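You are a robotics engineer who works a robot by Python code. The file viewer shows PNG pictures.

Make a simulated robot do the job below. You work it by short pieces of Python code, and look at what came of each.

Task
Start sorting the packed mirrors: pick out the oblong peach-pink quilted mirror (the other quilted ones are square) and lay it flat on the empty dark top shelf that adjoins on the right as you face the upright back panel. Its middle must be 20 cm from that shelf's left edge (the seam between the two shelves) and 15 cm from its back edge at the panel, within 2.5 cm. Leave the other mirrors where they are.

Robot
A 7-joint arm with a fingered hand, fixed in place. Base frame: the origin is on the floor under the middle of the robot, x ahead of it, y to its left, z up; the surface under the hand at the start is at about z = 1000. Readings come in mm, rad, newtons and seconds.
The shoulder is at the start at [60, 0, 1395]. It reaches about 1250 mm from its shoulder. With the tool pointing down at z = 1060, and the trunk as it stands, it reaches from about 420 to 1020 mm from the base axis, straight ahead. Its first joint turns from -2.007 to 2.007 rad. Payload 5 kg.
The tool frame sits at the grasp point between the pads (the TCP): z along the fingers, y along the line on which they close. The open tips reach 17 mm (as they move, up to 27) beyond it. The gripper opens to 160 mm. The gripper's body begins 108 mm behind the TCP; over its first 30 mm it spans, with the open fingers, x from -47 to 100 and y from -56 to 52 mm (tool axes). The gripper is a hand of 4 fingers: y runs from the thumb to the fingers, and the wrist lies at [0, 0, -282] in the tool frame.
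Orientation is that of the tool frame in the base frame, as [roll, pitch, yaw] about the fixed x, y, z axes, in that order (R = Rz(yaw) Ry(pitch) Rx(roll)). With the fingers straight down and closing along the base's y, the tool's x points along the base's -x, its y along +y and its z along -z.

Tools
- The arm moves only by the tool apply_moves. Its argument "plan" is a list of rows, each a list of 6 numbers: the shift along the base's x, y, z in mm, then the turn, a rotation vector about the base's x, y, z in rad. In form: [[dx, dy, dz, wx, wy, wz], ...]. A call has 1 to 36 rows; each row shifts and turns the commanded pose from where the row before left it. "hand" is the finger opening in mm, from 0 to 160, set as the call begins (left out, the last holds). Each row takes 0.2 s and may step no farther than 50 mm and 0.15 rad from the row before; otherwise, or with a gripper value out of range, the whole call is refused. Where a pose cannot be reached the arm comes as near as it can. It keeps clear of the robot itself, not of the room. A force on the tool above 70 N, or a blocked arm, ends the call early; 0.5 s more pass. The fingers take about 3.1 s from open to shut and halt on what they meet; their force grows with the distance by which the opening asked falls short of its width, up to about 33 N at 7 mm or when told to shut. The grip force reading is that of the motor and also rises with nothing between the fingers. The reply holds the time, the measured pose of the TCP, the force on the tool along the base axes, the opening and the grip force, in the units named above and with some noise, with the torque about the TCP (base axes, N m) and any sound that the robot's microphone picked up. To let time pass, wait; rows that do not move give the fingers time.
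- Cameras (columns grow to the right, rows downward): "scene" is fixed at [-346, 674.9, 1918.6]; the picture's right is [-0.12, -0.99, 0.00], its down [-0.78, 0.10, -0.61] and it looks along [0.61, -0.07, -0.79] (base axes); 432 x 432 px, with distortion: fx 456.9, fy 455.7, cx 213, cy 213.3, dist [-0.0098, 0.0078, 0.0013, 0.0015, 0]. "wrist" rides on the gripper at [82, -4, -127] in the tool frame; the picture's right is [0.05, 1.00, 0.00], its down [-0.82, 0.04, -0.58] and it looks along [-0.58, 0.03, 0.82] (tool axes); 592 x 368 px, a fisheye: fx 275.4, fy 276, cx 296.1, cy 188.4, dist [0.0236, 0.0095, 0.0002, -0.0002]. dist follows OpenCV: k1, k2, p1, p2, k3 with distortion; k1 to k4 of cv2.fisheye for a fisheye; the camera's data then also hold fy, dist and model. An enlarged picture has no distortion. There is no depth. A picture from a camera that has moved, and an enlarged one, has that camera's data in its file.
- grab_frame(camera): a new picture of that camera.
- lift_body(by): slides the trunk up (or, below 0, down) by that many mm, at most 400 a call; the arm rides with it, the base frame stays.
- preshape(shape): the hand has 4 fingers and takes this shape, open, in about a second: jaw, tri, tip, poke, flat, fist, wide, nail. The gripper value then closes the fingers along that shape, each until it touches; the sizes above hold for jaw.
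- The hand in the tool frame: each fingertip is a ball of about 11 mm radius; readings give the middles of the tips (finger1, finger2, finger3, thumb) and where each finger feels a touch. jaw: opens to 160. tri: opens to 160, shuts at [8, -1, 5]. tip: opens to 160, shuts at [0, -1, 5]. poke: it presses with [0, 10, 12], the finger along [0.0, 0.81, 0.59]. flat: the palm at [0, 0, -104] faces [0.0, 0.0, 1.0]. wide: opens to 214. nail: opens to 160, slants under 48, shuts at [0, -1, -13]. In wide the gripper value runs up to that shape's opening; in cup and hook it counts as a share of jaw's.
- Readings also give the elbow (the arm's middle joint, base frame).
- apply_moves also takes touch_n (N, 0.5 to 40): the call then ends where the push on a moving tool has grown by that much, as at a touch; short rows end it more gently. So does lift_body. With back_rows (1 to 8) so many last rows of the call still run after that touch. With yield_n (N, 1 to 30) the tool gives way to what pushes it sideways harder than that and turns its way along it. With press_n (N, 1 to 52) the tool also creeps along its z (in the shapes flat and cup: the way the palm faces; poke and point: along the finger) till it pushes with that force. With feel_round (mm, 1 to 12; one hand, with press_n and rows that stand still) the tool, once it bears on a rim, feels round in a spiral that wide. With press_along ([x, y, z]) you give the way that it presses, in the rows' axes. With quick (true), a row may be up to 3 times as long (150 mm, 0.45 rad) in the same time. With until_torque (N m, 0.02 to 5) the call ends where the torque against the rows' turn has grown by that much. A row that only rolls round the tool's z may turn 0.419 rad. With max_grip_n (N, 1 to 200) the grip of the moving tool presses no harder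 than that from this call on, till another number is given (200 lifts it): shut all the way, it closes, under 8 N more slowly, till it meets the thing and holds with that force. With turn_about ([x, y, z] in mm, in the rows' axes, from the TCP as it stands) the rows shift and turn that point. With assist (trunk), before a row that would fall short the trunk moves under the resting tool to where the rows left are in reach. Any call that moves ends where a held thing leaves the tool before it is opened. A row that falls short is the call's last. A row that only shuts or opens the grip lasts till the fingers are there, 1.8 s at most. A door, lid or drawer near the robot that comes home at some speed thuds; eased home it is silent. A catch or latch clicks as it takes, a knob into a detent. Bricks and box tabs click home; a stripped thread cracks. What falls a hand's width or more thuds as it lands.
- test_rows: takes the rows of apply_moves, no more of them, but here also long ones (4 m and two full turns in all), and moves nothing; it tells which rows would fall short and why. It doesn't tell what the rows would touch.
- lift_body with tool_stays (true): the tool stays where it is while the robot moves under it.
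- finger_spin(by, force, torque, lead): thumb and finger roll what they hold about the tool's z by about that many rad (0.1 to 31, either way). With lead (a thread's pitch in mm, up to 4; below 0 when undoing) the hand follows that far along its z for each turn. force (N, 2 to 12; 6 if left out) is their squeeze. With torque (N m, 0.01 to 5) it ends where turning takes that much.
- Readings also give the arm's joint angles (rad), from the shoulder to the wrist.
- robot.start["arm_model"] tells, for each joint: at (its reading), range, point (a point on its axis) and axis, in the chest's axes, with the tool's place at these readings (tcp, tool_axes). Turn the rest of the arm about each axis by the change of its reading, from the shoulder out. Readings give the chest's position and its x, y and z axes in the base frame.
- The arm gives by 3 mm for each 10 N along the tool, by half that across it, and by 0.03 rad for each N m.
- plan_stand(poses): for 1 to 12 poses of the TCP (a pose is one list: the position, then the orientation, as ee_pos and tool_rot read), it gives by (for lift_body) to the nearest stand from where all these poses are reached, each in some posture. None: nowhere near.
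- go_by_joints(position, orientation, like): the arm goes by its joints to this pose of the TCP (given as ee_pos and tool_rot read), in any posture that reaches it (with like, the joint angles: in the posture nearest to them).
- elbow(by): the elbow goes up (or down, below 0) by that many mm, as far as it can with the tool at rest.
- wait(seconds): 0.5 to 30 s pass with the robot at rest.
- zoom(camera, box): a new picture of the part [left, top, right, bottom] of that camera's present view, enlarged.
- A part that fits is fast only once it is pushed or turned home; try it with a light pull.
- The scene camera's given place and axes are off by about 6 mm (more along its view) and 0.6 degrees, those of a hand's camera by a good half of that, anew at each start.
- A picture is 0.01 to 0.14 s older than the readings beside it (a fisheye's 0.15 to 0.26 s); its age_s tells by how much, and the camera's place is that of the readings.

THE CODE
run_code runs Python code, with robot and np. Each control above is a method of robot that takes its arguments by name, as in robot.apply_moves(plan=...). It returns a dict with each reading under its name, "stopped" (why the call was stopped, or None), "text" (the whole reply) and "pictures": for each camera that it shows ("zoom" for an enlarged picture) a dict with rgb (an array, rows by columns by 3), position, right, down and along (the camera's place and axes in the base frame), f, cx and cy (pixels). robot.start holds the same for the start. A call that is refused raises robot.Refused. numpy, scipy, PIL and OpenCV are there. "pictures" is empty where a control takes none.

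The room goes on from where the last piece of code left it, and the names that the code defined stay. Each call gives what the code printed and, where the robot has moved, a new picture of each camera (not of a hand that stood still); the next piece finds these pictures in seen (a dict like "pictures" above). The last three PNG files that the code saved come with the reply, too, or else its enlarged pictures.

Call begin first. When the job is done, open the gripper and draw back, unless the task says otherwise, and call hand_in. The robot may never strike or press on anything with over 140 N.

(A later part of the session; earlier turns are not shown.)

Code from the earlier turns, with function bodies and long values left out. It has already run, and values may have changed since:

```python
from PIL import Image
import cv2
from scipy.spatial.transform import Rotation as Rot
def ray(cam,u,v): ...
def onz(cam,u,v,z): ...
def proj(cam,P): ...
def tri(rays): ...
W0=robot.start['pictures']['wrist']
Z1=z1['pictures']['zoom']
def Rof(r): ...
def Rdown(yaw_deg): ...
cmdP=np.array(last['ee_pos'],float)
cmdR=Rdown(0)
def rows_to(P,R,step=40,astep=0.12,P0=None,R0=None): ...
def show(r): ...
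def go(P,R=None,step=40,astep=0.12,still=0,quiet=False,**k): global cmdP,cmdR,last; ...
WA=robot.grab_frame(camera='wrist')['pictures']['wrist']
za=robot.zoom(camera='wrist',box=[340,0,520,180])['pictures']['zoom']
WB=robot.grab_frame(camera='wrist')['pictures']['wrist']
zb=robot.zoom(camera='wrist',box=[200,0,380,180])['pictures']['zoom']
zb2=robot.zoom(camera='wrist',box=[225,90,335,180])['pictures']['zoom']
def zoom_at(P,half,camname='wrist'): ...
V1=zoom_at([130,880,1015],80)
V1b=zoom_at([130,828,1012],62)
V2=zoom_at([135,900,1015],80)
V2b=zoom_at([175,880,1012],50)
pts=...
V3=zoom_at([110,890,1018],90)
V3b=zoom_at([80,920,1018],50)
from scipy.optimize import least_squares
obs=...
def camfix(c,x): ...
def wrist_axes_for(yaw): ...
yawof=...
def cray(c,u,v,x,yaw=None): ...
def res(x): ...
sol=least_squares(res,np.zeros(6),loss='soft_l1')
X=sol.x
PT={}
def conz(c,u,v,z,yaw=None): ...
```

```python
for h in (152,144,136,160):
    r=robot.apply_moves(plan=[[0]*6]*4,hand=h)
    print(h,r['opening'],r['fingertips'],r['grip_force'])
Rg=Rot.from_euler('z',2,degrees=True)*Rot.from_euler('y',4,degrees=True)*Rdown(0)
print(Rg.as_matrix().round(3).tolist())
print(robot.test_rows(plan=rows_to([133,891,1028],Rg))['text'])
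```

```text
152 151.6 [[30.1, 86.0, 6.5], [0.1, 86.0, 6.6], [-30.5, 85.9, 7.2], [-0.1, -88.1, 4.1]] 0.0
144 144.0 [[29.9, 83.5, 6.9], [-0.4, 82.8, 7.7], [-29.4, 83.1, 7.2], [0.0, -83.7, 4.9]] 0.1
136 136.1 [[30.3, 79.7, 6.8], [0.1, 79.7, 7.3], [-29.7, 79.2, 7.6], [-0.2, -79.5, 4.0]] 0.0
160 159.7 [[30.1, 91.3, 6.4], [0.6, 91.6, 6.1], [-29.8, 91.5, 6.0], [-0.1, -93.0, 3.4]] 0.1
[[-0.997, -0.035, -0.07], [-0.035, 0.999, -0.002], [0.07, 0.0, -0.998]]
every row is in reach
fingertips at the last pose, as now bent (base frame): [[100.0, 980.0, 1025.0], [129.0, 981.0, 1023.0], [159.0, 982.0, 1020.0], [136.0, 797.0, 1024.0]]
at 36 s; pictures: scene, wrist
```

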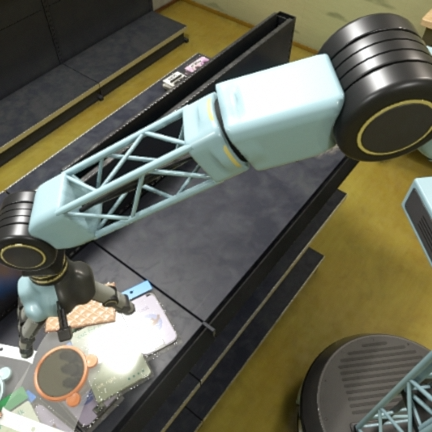

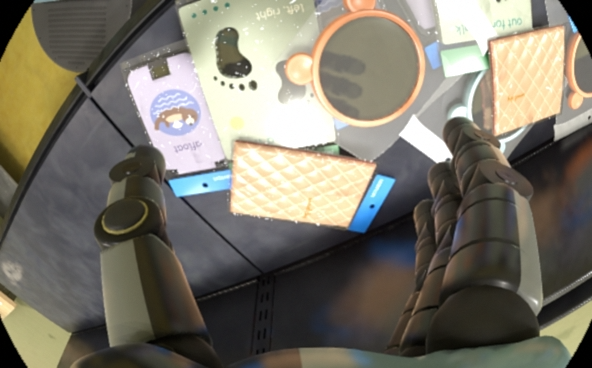

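```python
def tips(r):
    return Rof(r).apply(np.array(r['fingertips']))+np.array(r['ee_pos'])
r=go([133,891,1120],Rg,quiet=True)
r=go([133,891,1060],Rg,step=15,still=3)
print(tips(r))
H1=robot.grab_frame(camera='wrist')['pictures']['wrist']
def overlay(c,Ps,name,s=2):
    im=cv2.resize(c['rgb'],None,fx=s,fy=s,interpolation=cv2.INTER_CUBIC)
    for u,v in proj(c,Ps): cv2.drawMarker(im,(int((u+.5)*s),int((v+.5)*s)),(255,0,0),cv2.MARKER_CROSS,12,1)
    Image.fromarray(im).save(name)
T=tips(r);T2=T.copy();T2[:,2]-=34.5
overlay(H1,np.vstack([[PT[k] for k in 'abcd'],T,T2]),'h1.png')
```

```text
time: 39.6
ee_pos: [134.2, 890.3, 1060.1]
tool_rot: [-3.139, -0.068, -3.108]
contact_force: [0.4, 0.8, 0.3]
mean force: [0.23, 0.36, 0.12]
moment: [0.03, 0.01, 0.02]
opening: 159.7
grip_force: 0.0
shape: jaw
fingertips: [[30.1, 91.3, 6.4], [0.6, 91.6, 6.1], [-29.8, 91.5, 6.0], [-0.1, -93.0, 3.4]]
joint angles: [-1.513, 1.187, -0.108, 0.929, 0.194, 1.047, -0.234]
elbow: [91.0, 480.7, 1540.3]
joints allow a turn about the tool's z of: [3.491, -3.142]
trunk travel left (down, up): [-750.0, 240.0]
chest position: [-0.2, 1.3, 1395.2]
chest axes: [[1.0, 0.0, 0.0], [0.0, 1.0, -0.0005], [0.0, 0.0005, 1.0]]
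[[ 100.7  980.5 1055.5]
 [ 130.1  981.8 1053.8]
 [ 160.4  982.7 1051.9]
 [ 137.2  797.3 1056.9]]
at 40 s; pictures: scene, wrist, h1.png
```

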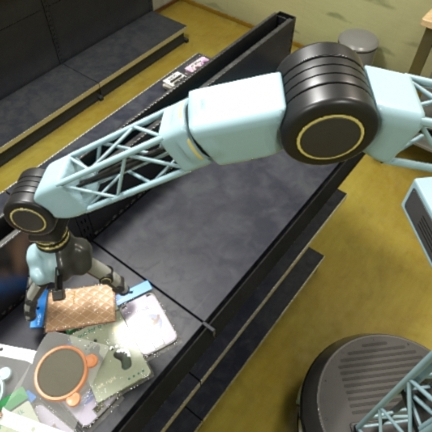

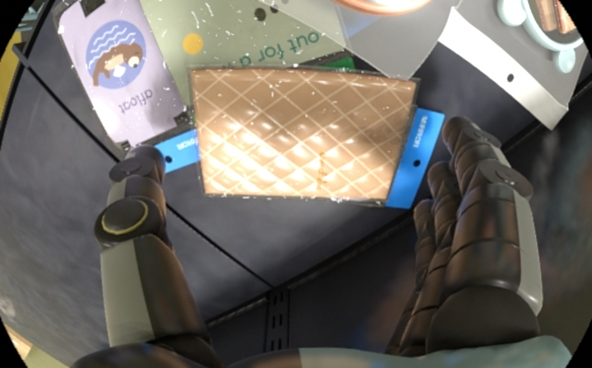

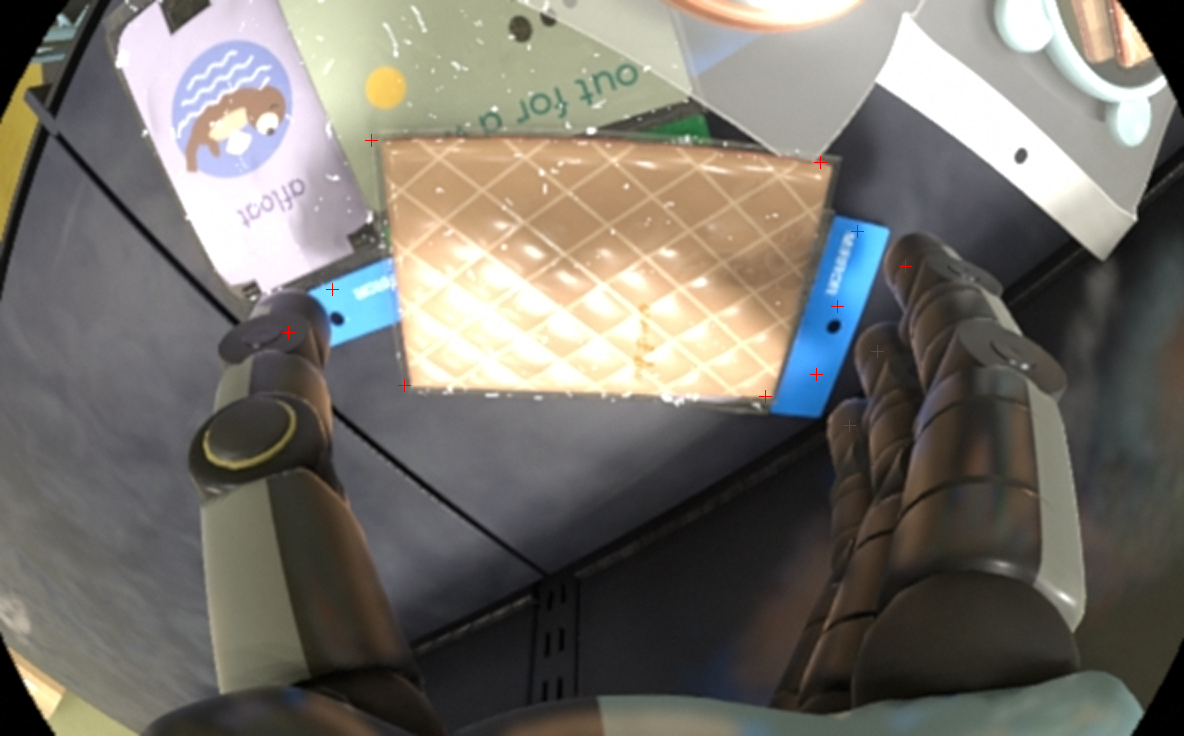

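```python
r=go([132.5,892,1038],Rg,step=8,touch_n=3,quiet=True);print(r['stopped'],r['ee_pos'],r['contact_force'])
if not r['stopped']:
    r=go([132.5,892,1025.5],Rg,step=2,touch_n=2,still=3)
print(tips(r))
G1=robot.zoom(camera='wrist',box=[90,60,250,220])['pictures']['zoom']
G2=robot.zoom(camera='wrist',box=[350,80,510,240])['pictures']['zoom']
G3=robot.zoom(camera='scene',box=[15,255,145,350])['pictures']['zoom']
```

```text
None [131.4, 891.9, 1039.7] [-0.4, 0.6, 1.0]
time: 43.1
ee_pos: [131.3, 892.2, 1026.9]
tool_rot: [-3.14, -0.07, -3.108]
contact_force: [0.6, -0.4, -0.1]
mean force: [0.26, 0.01, 0.02]
moment: [-0.04, -0.03, -0.04]
opening: 159.7
grip_force: 0.1
shape: jaw
fingertips: [[30.1, 91.3, 6.4], [0.6, 91.6, 6.1], [-29.8, 91.5, 6.0], [-0.1, -93.0, 3.4]]
joint angles: [-1.511, 1.234, -0.101, 0.911, 0.192, 1.018, -0.23]
elbow: [93.0, 487.5, 1520.8]
joints allow a turn about the tool's z of: [3.491, -3.142]
trunk travel left (down, up): [-750.0, 240.0]
chest position: [-0.2, 1.4, 1395.2]
chest axes: [[1.0, 0.0, 0.0], [0.0, 1.0, -0.0005], [0.0, 0.0005, 1.0]]
[[  97.8  982.4 1022.5]
 [ 127.2  983.7 1020.7]
 [ 157.5  984.6 1018.7]
 [ 134.3  799.2 1023.6]]
at 43 s; pictures: scene, wrist, 050_zoom.png, 051_zoom.png, 052_zoom.png
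```

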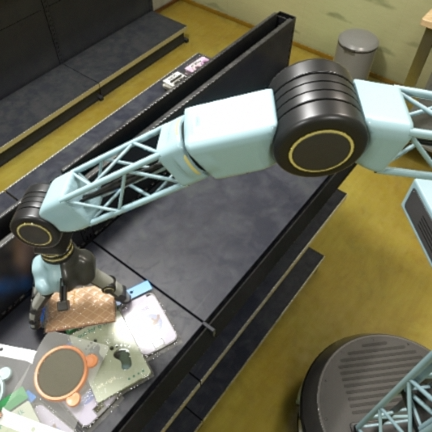

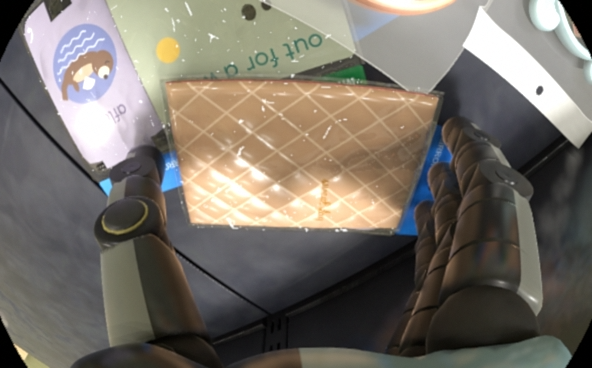

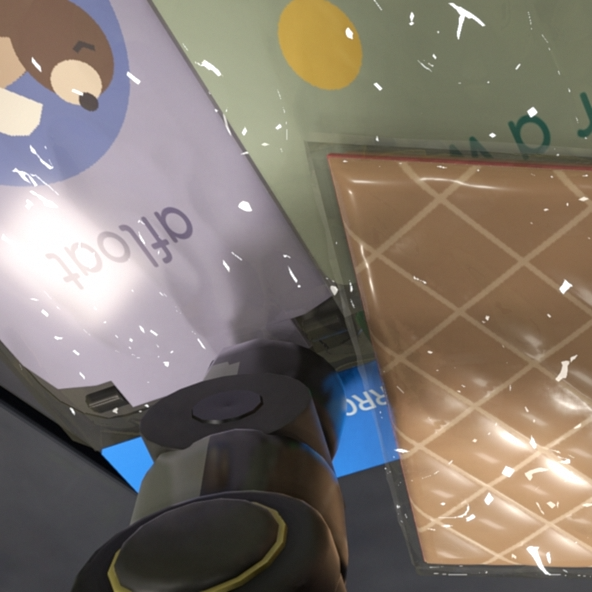

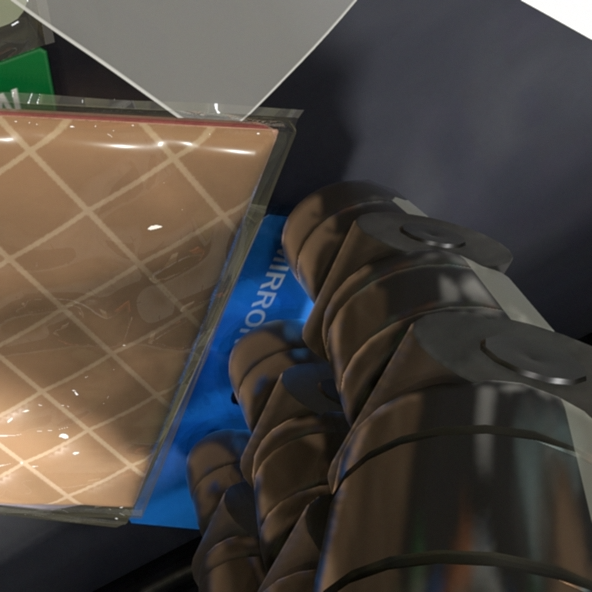

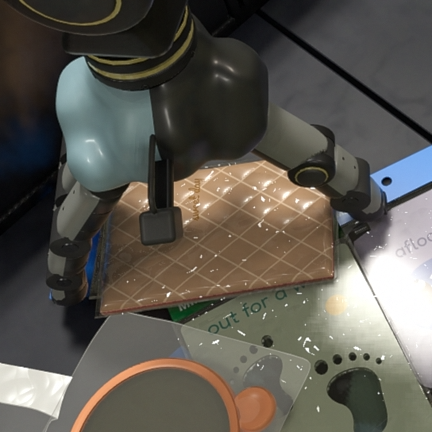

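```python
r=go([133.5,891.5,1023.3],Rg,step=1,touch_n=2,still=2,quiet=True);print(r['stopped'],r['ee_pos'],r.get('mean force'));print(tips(r))
r=robot.apply_moves(plan=[[0]*6]*10,hand=120,max_grip_n=8);show(r);print(tips(r))
G1=robot.zoom(camera='wrist',box=[90,60,250,220])['pictures']['zoom']
G2=robot.zoom(camera='wrist',box=[350,80,510,240])['pictures']['zoom']
G3=robot.zoom(camera='scene',box=[15,255,145,350])['pictures']['zoom']
```

```text
None [133.0, 889.5, 1023.2] [0.23, 0.31, 1.13]
[[  99.5  979.7 1018.6]
 [ 128.9  981.  1016.8]
 [ 159.2  981.9 1014.8]
 [ 136.   796.5 1020.1]]
time: 47.3
ee_pos: [133.0, 889.3, 1023.3]
tool_rot: [-3.138, -0.07, -3.107]
contact_force: [0.8, 0.8, 2.4]
mean force: [0.1, 0.08, 1.93]
moment: [-0.16, -0.01, 0.0]
opening: 139.8
grip_force: 7.9
shape: jaw
fingertips: [[30.0, 80.0, 6.1], [0.3, 80.9, 6.2], [-30.0, 80.0, 5.5], [-0.6, -84.6, 4.6]]
touch: [[29.1, 71.2, 5.6], [0.1, 70.6, 7.2], [-30.3, 71.9, 7.3], [-0.2, -77.2, 4.0]]
joint angles: [-1.51, 1.237, -0.101, 0.908, 0.19, 1.021, -0.23]
elbow: [92.7, 486.6, 1518.4]
joints allow a turn about the tool's z of: [3.491, -3.142]
trunk travel left (down, up): [-750.0, 240.0]
chest position: [-0.2, 1.2, 1395.2]
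chest axes: [[1.0, 0.0, 0.0], [0.0, 1.0, -0.0004], [0.0, 0.0004, 1.0]]
[[  99.9  968.2 1019. ]
 [ 129.5  970.1 1016.8]
 [ 159.7  970.3 1015.4]
 [ 136.2  804.7 1019. ]]
at 47 s; pictures: scene, wrist, 056_zoom.png, 057_zoom.png, 058_zoom.png
```

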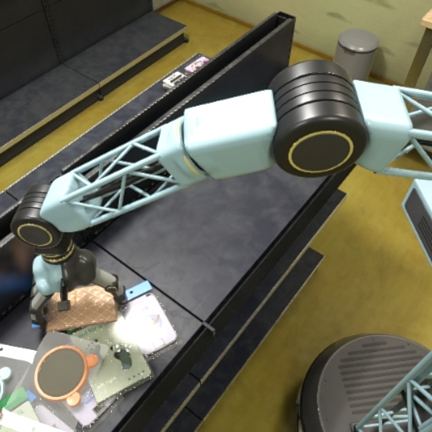

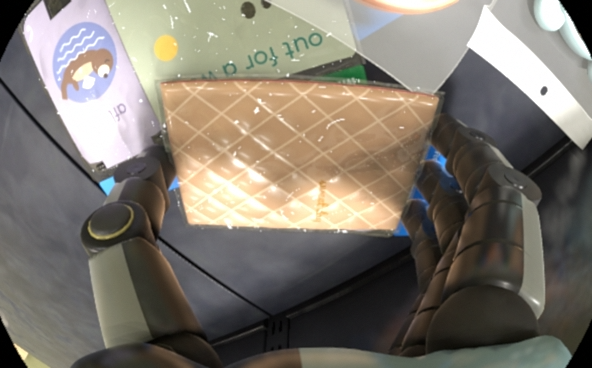

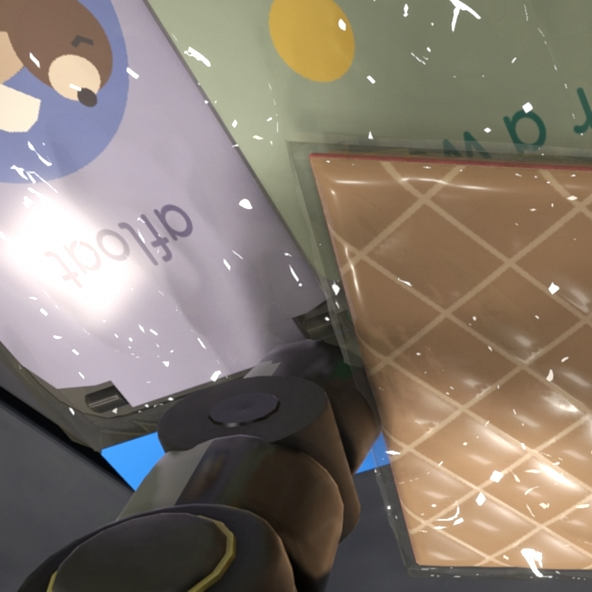

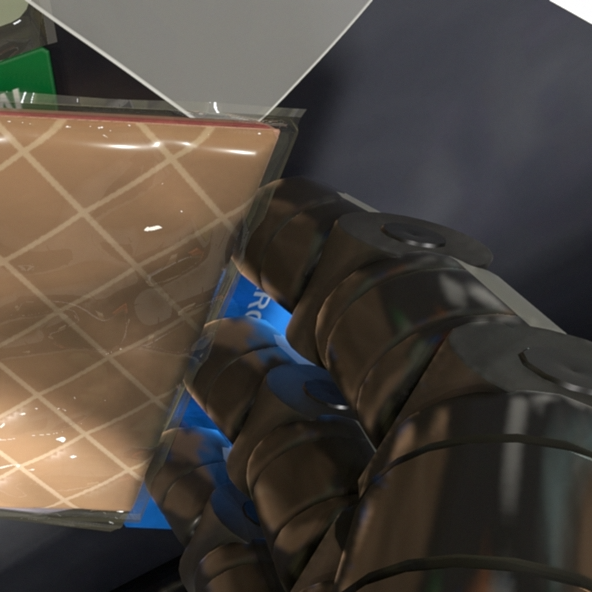

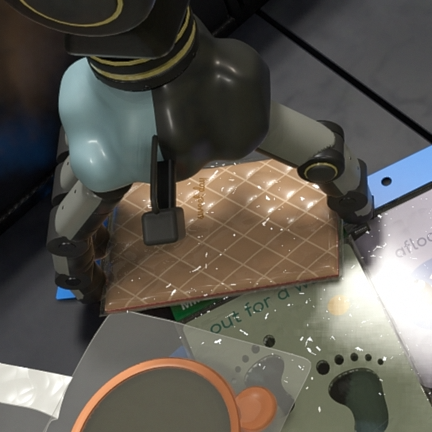

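```python
r=go([136,890.5,1035],Rg,step=2,quiet=True);print(r['stopped'],r['ee_pos'],r['contact_force'],r['opening'])
if not r['stopped']:
    r=go([139,888,1058],Rg,step=5,still=4)
G3=robot.zoom(camera='scene',box=[15,255,145,350])['pictures']['zoom']
```

```text
None [136.7, 889.7, 1035.1] [1.2, 0.3, -0.7] 139.8
time: 50.9
ee_pos: [139.8, 887.4, 1060.0]
tool_rot: [-3.139, -0.069, -3.107]
contact_force: [0.2, 0.8, -0.4]
mean force: [-0.17, 0.3, -0.65]
moment: [0.0, 0.02, -0.01]
opening: 139.3
grip_force: 8.4
shape: jaw
fingertips: [[30.0, 80.0, 6.1], [0.3, 80.9, 6.2], [-30.0, 80.0, 5.5], [-0.6, -84.6, 4.6]]
touch: [[29.8, 71.4, 6.1], [-0.1, 71.0, 6.2], [-30.2, 71.4, 6.2], [-0.1, -74.0, 1.5]]
joint angles: [-1.511, 1.183, -0.119, 0.942, 0.208, 1.037, -0.246]
elbow: [95.1, 476.3, 1543.4]
joints allow a turn about the tool's z of: [3.491, -3.142]
trunk travel left (down, up): [-750.0, 240.0]
chest position: [0.0, 0.3, 1395.6]
chest axes: [[1.0, 0.0, 0.0], [0.0, 1.0, -0.0005], [0.0, 0.0005, 1.0]]
at 51 s; pictures: scene, wrist, 062_zoom.png
```

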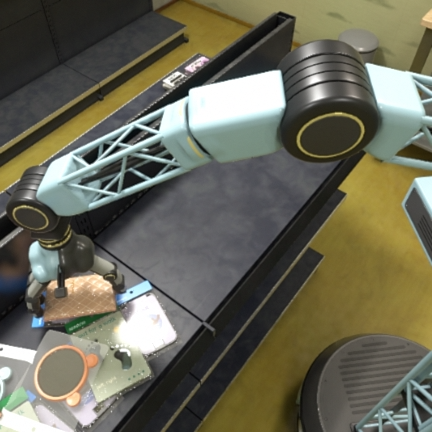

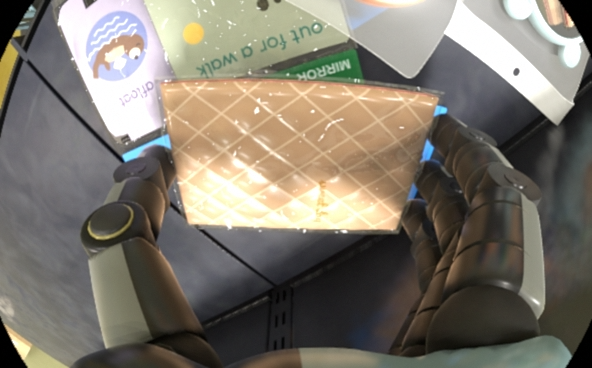

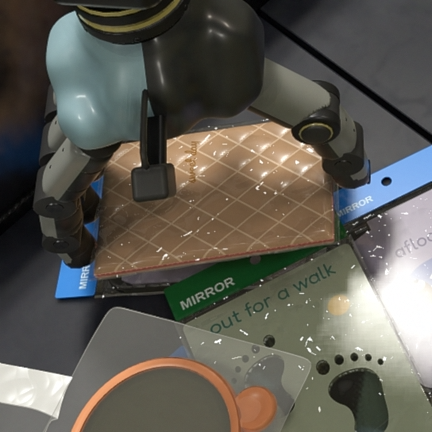

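```python
corner=np.array([311.5,878.3]);eR=np.array([0.711,-0.703]);eF=np.array([-0.703,-0.711])
tgt=corner+200*eR+150*eF;print(tgt)
Rp=Rdown(45.3)
off=Rp.apply([3.8,-2,4]);print(off)
Pp=np.r_[tgt-off[:2],1085]
print(robot.test_rows(plan=rows_to(Pp,Rp)+[[0,0,-70,0,0,0]])['text'])
r=go([140,880,1090],Rg,step=10,quiet=True)
if not r['stopped']:
    r=go(Pp,Rp,step=15,astep=0.05,still=3)
C1=robot.grab_frame(camera='wrist')['pictures']['wrist']
Image.fromarray(C1['rgb']).resize((1184,736),Image.LANCZOS).save('c1.png')
```

```text
[348.2 631. ]
[-1.3 -4.1 -4. ]
every row is in reach
fingertips at the last pose, as now bent (base frame): [[272.0, 670.0, 1010.0], [293.0, 691.0, 1010.0], [314.0, 712.0, 1010.0], [410.0, 575.0, 1012.0]]
time: 57.3
ee_pos: [348.0, 634.4, 1087.2]
tool_rot: [3.14, -0.003, -2.351]
contact_force: [0.5, 0.0, -1.1]
mean force: [-0.12, 0.01, -0.89]
moment: [0.03, 0.0, 0.04]
opening: 139.3
grip_force: 7.6
shape: jaw
fingertips: [[30.0, 80.0, 6.1], [0.3, 80.9, 6.2], [-30.0, 80.0, 5.5], [-0.6, -84.6, 4.6]]
touch: [[29.8, 71.0, 6.1], [0.0, 71.2, 6.3], [-29.3, 71.0, 6.4], [-0.6, -73.7, 2.2]]
joint angles: [-1.122, 0.798, 0.028, 1.703, -0.031, 0.642, -1.194]
elbow: [222.8, 351.8, 1714.7]
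joints allow a turn about the tool's z of: [4.538, -2.618]
trunk travel left (down, up): [-750.0, 240.0]
chest position: [0.6, 0.4, 1395.1]
chest axes: [[1.0, 0.0, -0.0002], [0.0, 1.0, -0.0004], [0.0002, 0.0004, 1.0]]
at 57 s; pictures: scene, wrist, c1.png
```

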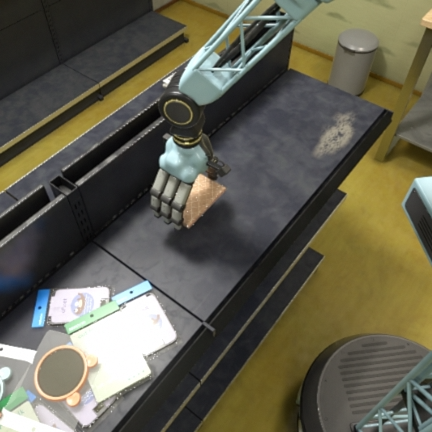

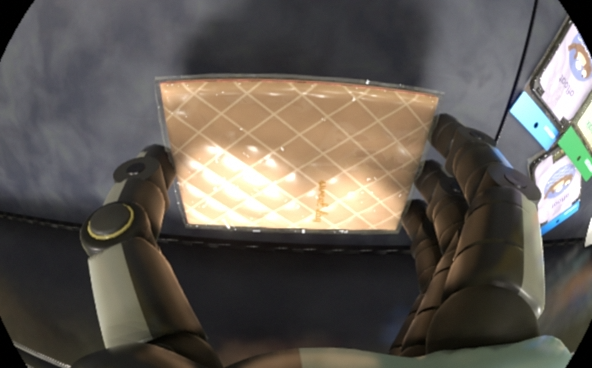

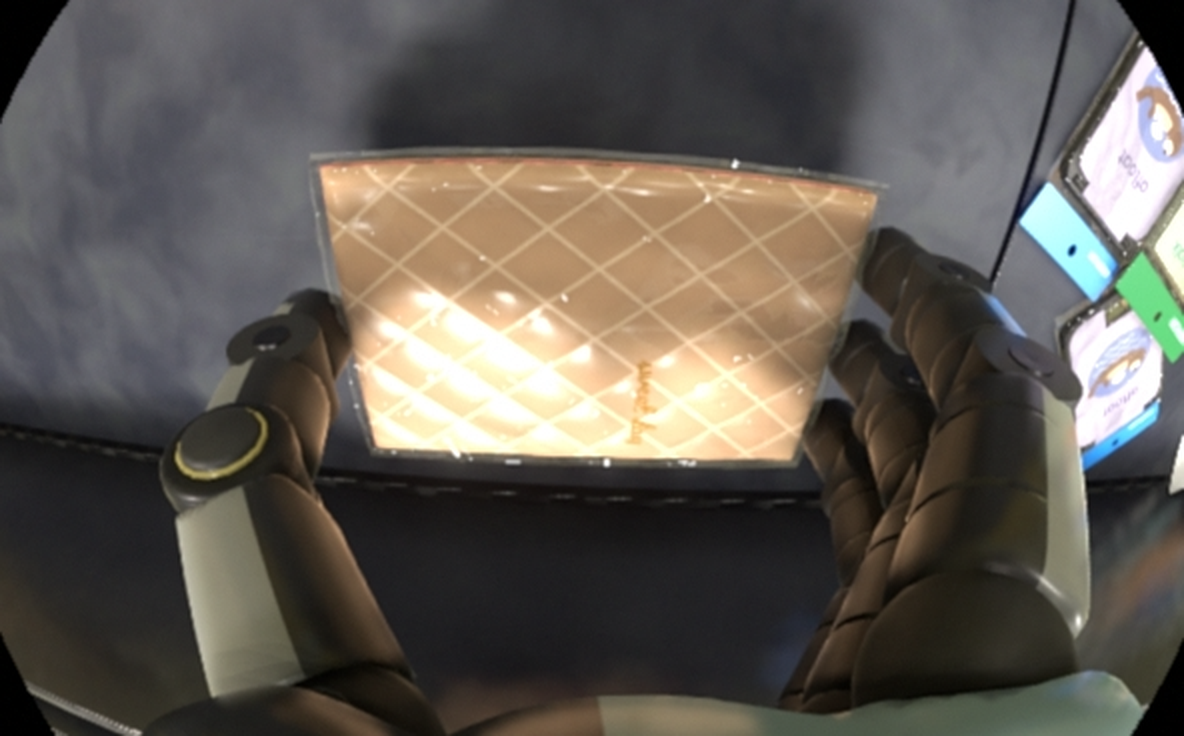

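```python
for p in [(1072,2),(993,280)]:
    q=conz(C1,p[0]/2-.25,p[1]/2-.25,1001,yaw=45.3);print('seam',q,(q[:2]-corner)@eR)
for p in [(100,438),(400,478),(750,492),(1130,482)]:
    q=conz(C1,p[0]/2-.25,p[1]/2-.25,1001,yaw=45.3);print('back',q,(q[:2]-corner)@eF)
r=go([Pp[0],Pp[1],1032],Rp,step=12,touch_n=4,quiet=True);print(r['stopped'],r['ee_pos'])
if not r['stopped']:
    r=go([Pp[0],Pp[1],1010],Rp,step=1.2,touch_n=2)
print(tips(r))
D1=robot.zoom(camera='scene',box=[140,170,250,280])['pictures']['zoom']
```

```text
seam [ 107.4  673.7 1001. ] -1.2499562458797848
seam [ 206.1  773.5 1001. ] -1.2939013413188793
back [ 701.4  488.4 1001. ] 3.154738825322269
back [ 529.6  664.3 1001. ] -1.171763619207285
back [ 382.4  808.2 1001. ] 0.007134340850464712
back [ 124.7 1071.9 1001. ] -6.274403769144369
None [348.5, 635.8, 1034.1]
time: 63.3
ee_pos: [349.2, 636.0, 1018.0]
tool_rot: [3.14, -0.003, -2.351]
contact_force: [0.2, 0.1, -1.0]
moment: [0.02, -0.01, 0.01]
opening: 140.5
grip_force: 8.0
shape: jaw
fingertips: [[30.3, 79.0, 6.4], [-0.5, 79.1, 6.8], [-29.7, 78.9, 7.2], [0.2, -85.1, 4.3]]
touch: [[30.0, 69.8, 7.6], [0.0, 70.9, 7.4], [-29.9, 70.3, 7.8], [0.3, -75.1, 0.8]]
joint angles: [-1.119, 0.908, 0.033, 1.682, -0.047, 0.557, -1.18]
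elbow: [243.0, 379.0, 1668.4]
joints allow a turn about the tool's z of: [4.887, -2.618]
trunk travel left (down, up): [-751.0, 239.0]
chest position: [0.4, 0.5, 1395.1]
chest axes: [[1.0, 0.0, -0.0001], [0.0, 1.0, -0.0004], [0.0001, 0.0004, 1.0]]
stopped in row 15: the force on the tool changed by as much as was asked; the commanded pose now lies on the row's line, as far along as the tool got
[[ 271.7  670.  1011.8]
 [ 293.3  692.  1011.3]
 [ 314.   712.6 1010.8]
 [ 409.5  576.  1013.6]]
at 63 s; pictures: scene, wrist, 071_zoom.png
```

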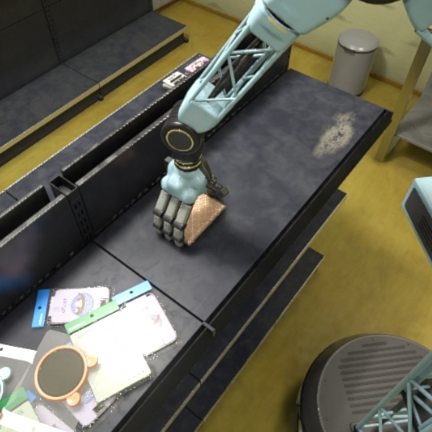

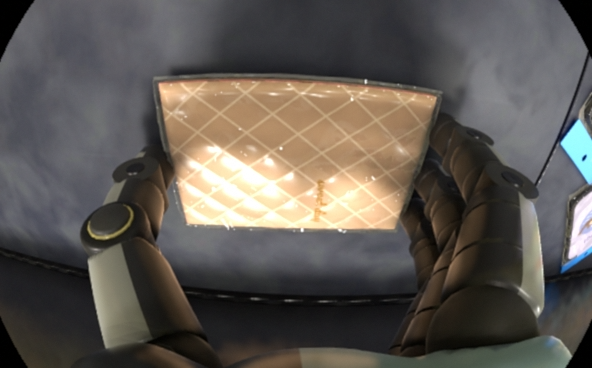

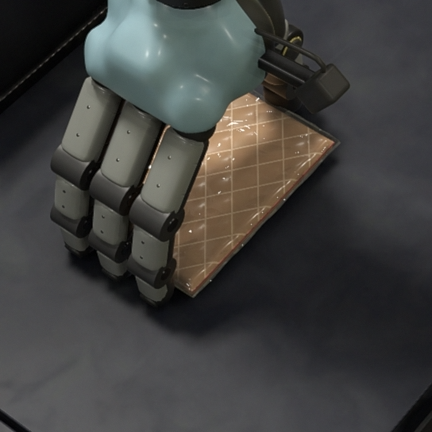

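```python
ax=Rp.apply([1,0,0])
for s in (1,-1):
    Rt=Rot.from_rotvec(s*0.014*ax)*cmdR
    if Rt.apply([0,-85,4])[2]<cmdR.apply([0,-85,4])[2]: break
r=go(cmdP+[0,0,-1.0],Rt,step=1,astep=0.005,still=2,max_grip_n=3,quiet=True);print(r['stopped'],r['ee_pos'],r.get('mean force'),r['grip_force']);print(tips(r))
r=robot.apply_moves(plan=[[0]*6]*4,hand=146,max_grip_n=1);print(r['opening'],r['grip_force'],r.get('mean force'),r.get('touch'),r['stopped'])
r=robot.apply_moves(plan=[[0]*6]*5,hand=160);show(r)
D1=robot.zoom(camera='scene',box=[140,170,250,280])['pictures']['zoom']
```

```text
None [347.8, 635.3, 1017.3] [0.07, 0.41, -0.89] 2.9
[[ 270.3  670.8 1011.2]
 [ 291.3  691.6 1011.1]
 [ 312.   713.5 1011.5]
 [ 407.9  575.1 1011.9]]
145.5 0.0 [-0.15, -0.02, -0.14] None None
time: 67.8
ee_pos: [347.8, 635.3, 1017.6]
tool_rot: [3.129, -0.002, -2.355]
contact_force: [0.0, 0.2, 0.7]
mean force: [0.02, 0.18, 0.2]
moment: [0.02, 0.0, 0.01]
opening: 159.9
grip_force: 0.1
shape: jaw
fingertips: [[29.8, 91.1, 5.3], [-0.3, 90.5, 5.7], [-29.9, 91.0, 6.2], [-0.1, -93.0, 3.4]]
joint angles: [-1.108, 0.906, 0.044, 1.686, -0.044, 0.548, -1.189]
elbow: [245.1, 377.7, 1671.7]
joints allow a turn about the tool's z of: [4.887, -2.618]
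trunk travel left (down, up): [-751.0, 239.0]
chest position: [0.4, 0.4, 1395.1]
chest axes: [[1.0, 0.0, 0.0], [0.0, 1.0, -0.0004], [0.0, 0.0004, 1.0]]
at 68 s; pictures: scene, wrist, 076_zoom.png
```

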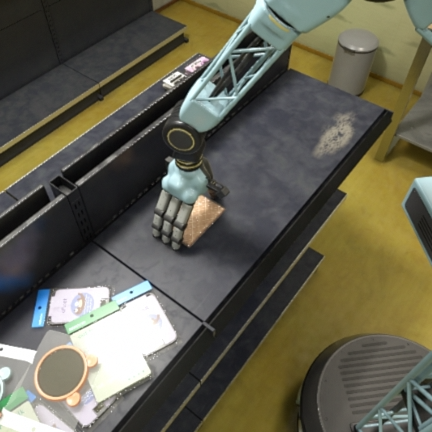

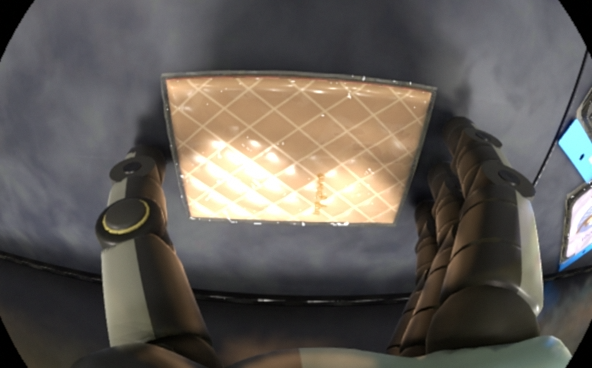

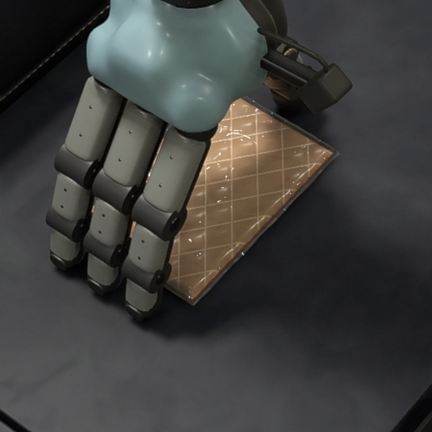

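```python
r=go(cmdP+[0,0,40],None,step=8,quiet=True,max_grip_n=200)
r=go([300,660,1260],Rp,step=30,still=3,quiet=True);print(r['stopped'],r['ee_pos'])
E1=robot.grab_frame(camera='wrist')['pictures']['wrist']
Image.fromarray(E1['rgb']).resize((1184,736),Image.LANCZOS).save('e1.png')
r=go([470,400,1300],Rp,step=35,still=3,quiet=True);print(r['stopped'],r['ee_pos'])
F1=robot.zoom(camera='scene',box=[0,250,190,432])['pictures']['zoom']
F2=robot.zoom(camera='scene',box=[80,170,250,340])['pictures']['zoom']
Image.fromarray(np.hstack([Z1['rgb'],F1['rgb']])).save('cmp.png')
Image.fromarray(F2['rgb']).resize((864,864),Image.LANCZOS).save('f2.png')
```

```text
None [300.7, 659.5, 1260.2]
None [470.8, 400.8, 1301.0]
at 74 s; pictures: scene, wrist, e1.png, cmp.png, f2.png
```

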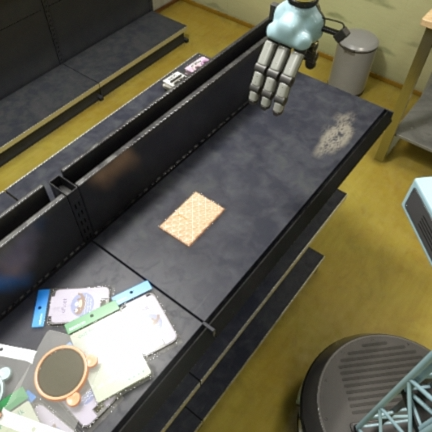

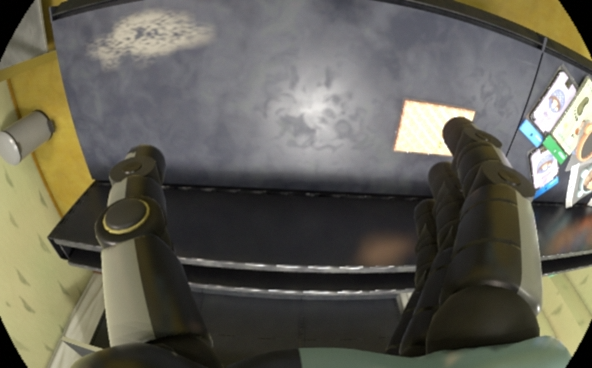

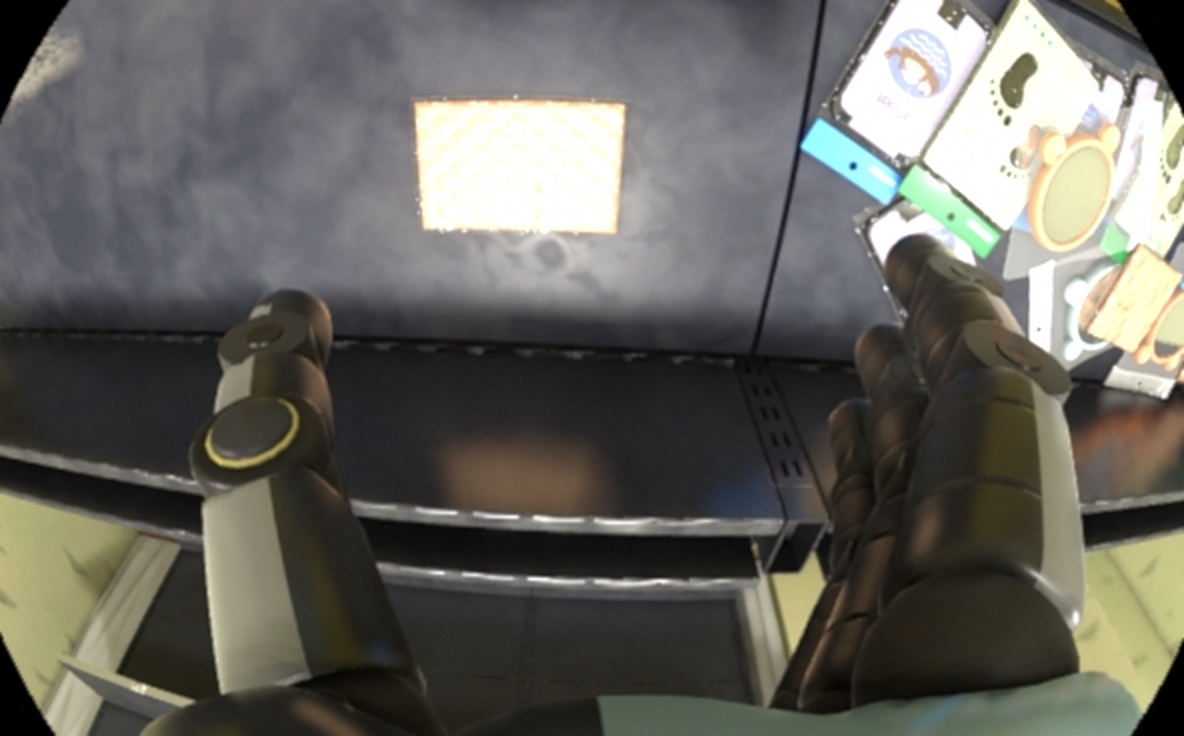

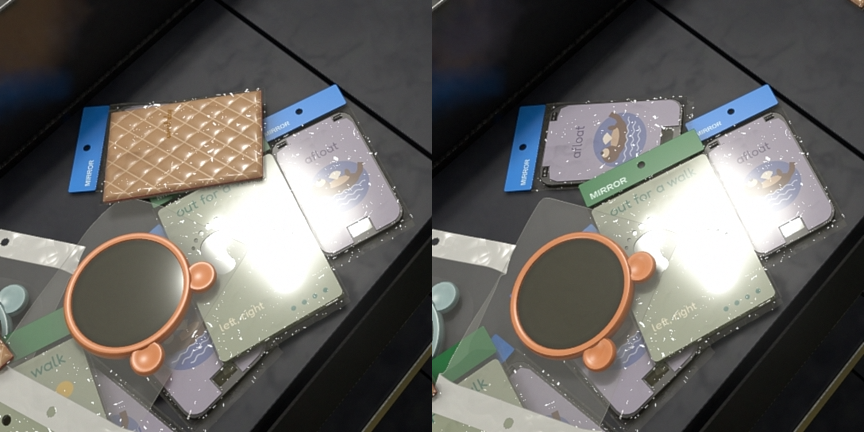

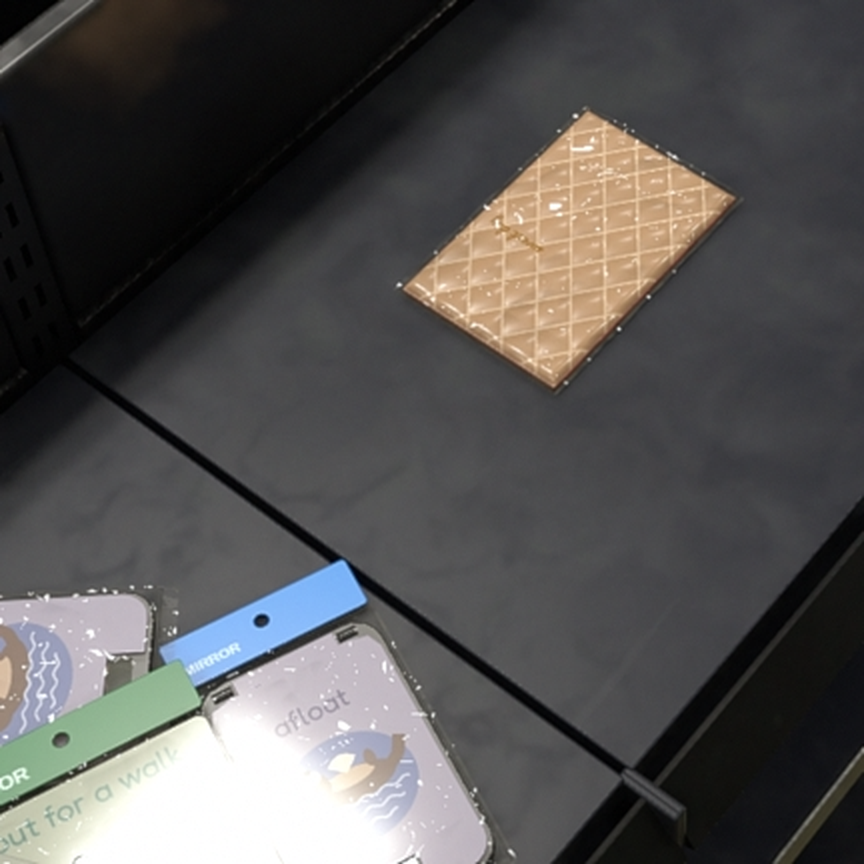

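```python
def report(name,Q,seam,back):
    c=np.mean(Q,0)[:2]
    def dist(line):
        a,b=np.array(line)[:,:2];d=(b-a)/np.linalg.norm(b-a);return abs(d[0]*(c-a)[1]-d[1]*(c-a)[0])
    print(name,'centre',c,'sides',[round(float(np.linalg.norm(Q[i]-Q[i-1])),1) for i in range(4)],'from seam %.1f, from back %.1f'%(dist(seam),dist(back)))
e=lambda p,z:conz(E1,p[0]/2-.25,p[1]/2-.25,z,yaw=45.3)
report('wrist',[e(p,1005) for p in [(415,102),(626,104),(616,233),(423,229)]],[e(p,1000) for p in [(754,352),(822,2)]],[e(p,1000) for p in [(754,353),(340,338)]])
f=lambda p,z:onz(F2,p[0]/2-.25,p[1]/2-.25,z)
report('scene',[f(p,1005) for p in [(588,112),(736,200),(555,386),(405,290)]],[f(p,1000) for p in [(66,362),(624,772)]],[f(p,1000) for p in [(66,362),(470,3)]])
print('bear shift',onz(F1,572-432,295,1035)-onz(Z1,127,295,1035))
print('far lilac shift',onz(F1,524-432,147,1005)-onz(Z1,87,147,1005))
r=robot.wait(seconds=10)
F3=robot.zoom(camera='scene',box=[0,250,190,432])['pictures']['zoom']
Image.fromarray(np.hstack([F1['rgb'],F3['rgb']])).save('cmp2.png')
```

```text
wrist centre [347.4 630.9] sides [95.7, 144.8, 95.0, 145.0] from seam 199.9, from back 149.9
scene centre [349.2 642.2] sides [143.4, 95.6, 142.4, 93.8] from seam 201.5, from back 150.1
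bear shift [ -1.3 -11.    0. ]
far lilac shift [-0.6 -4.8  0. ]
at 84 s; pictures: scene, wrist, cmp2.png
```

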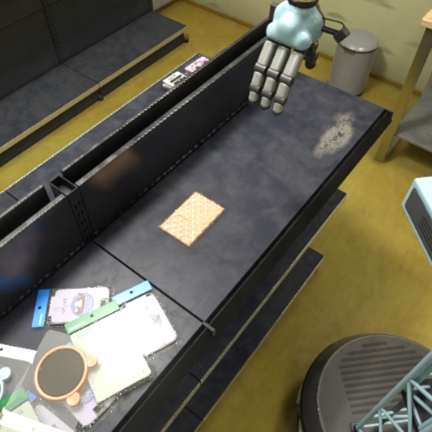

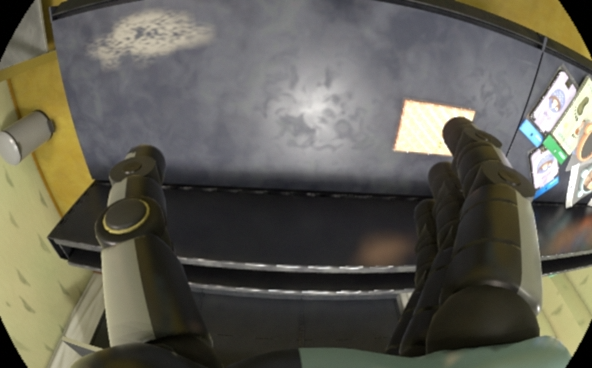

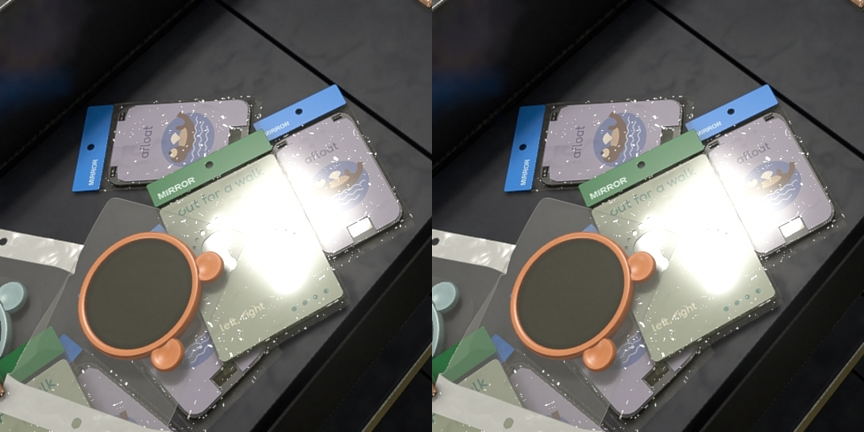

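Request:
hand_in()

```text
Handed in.
```

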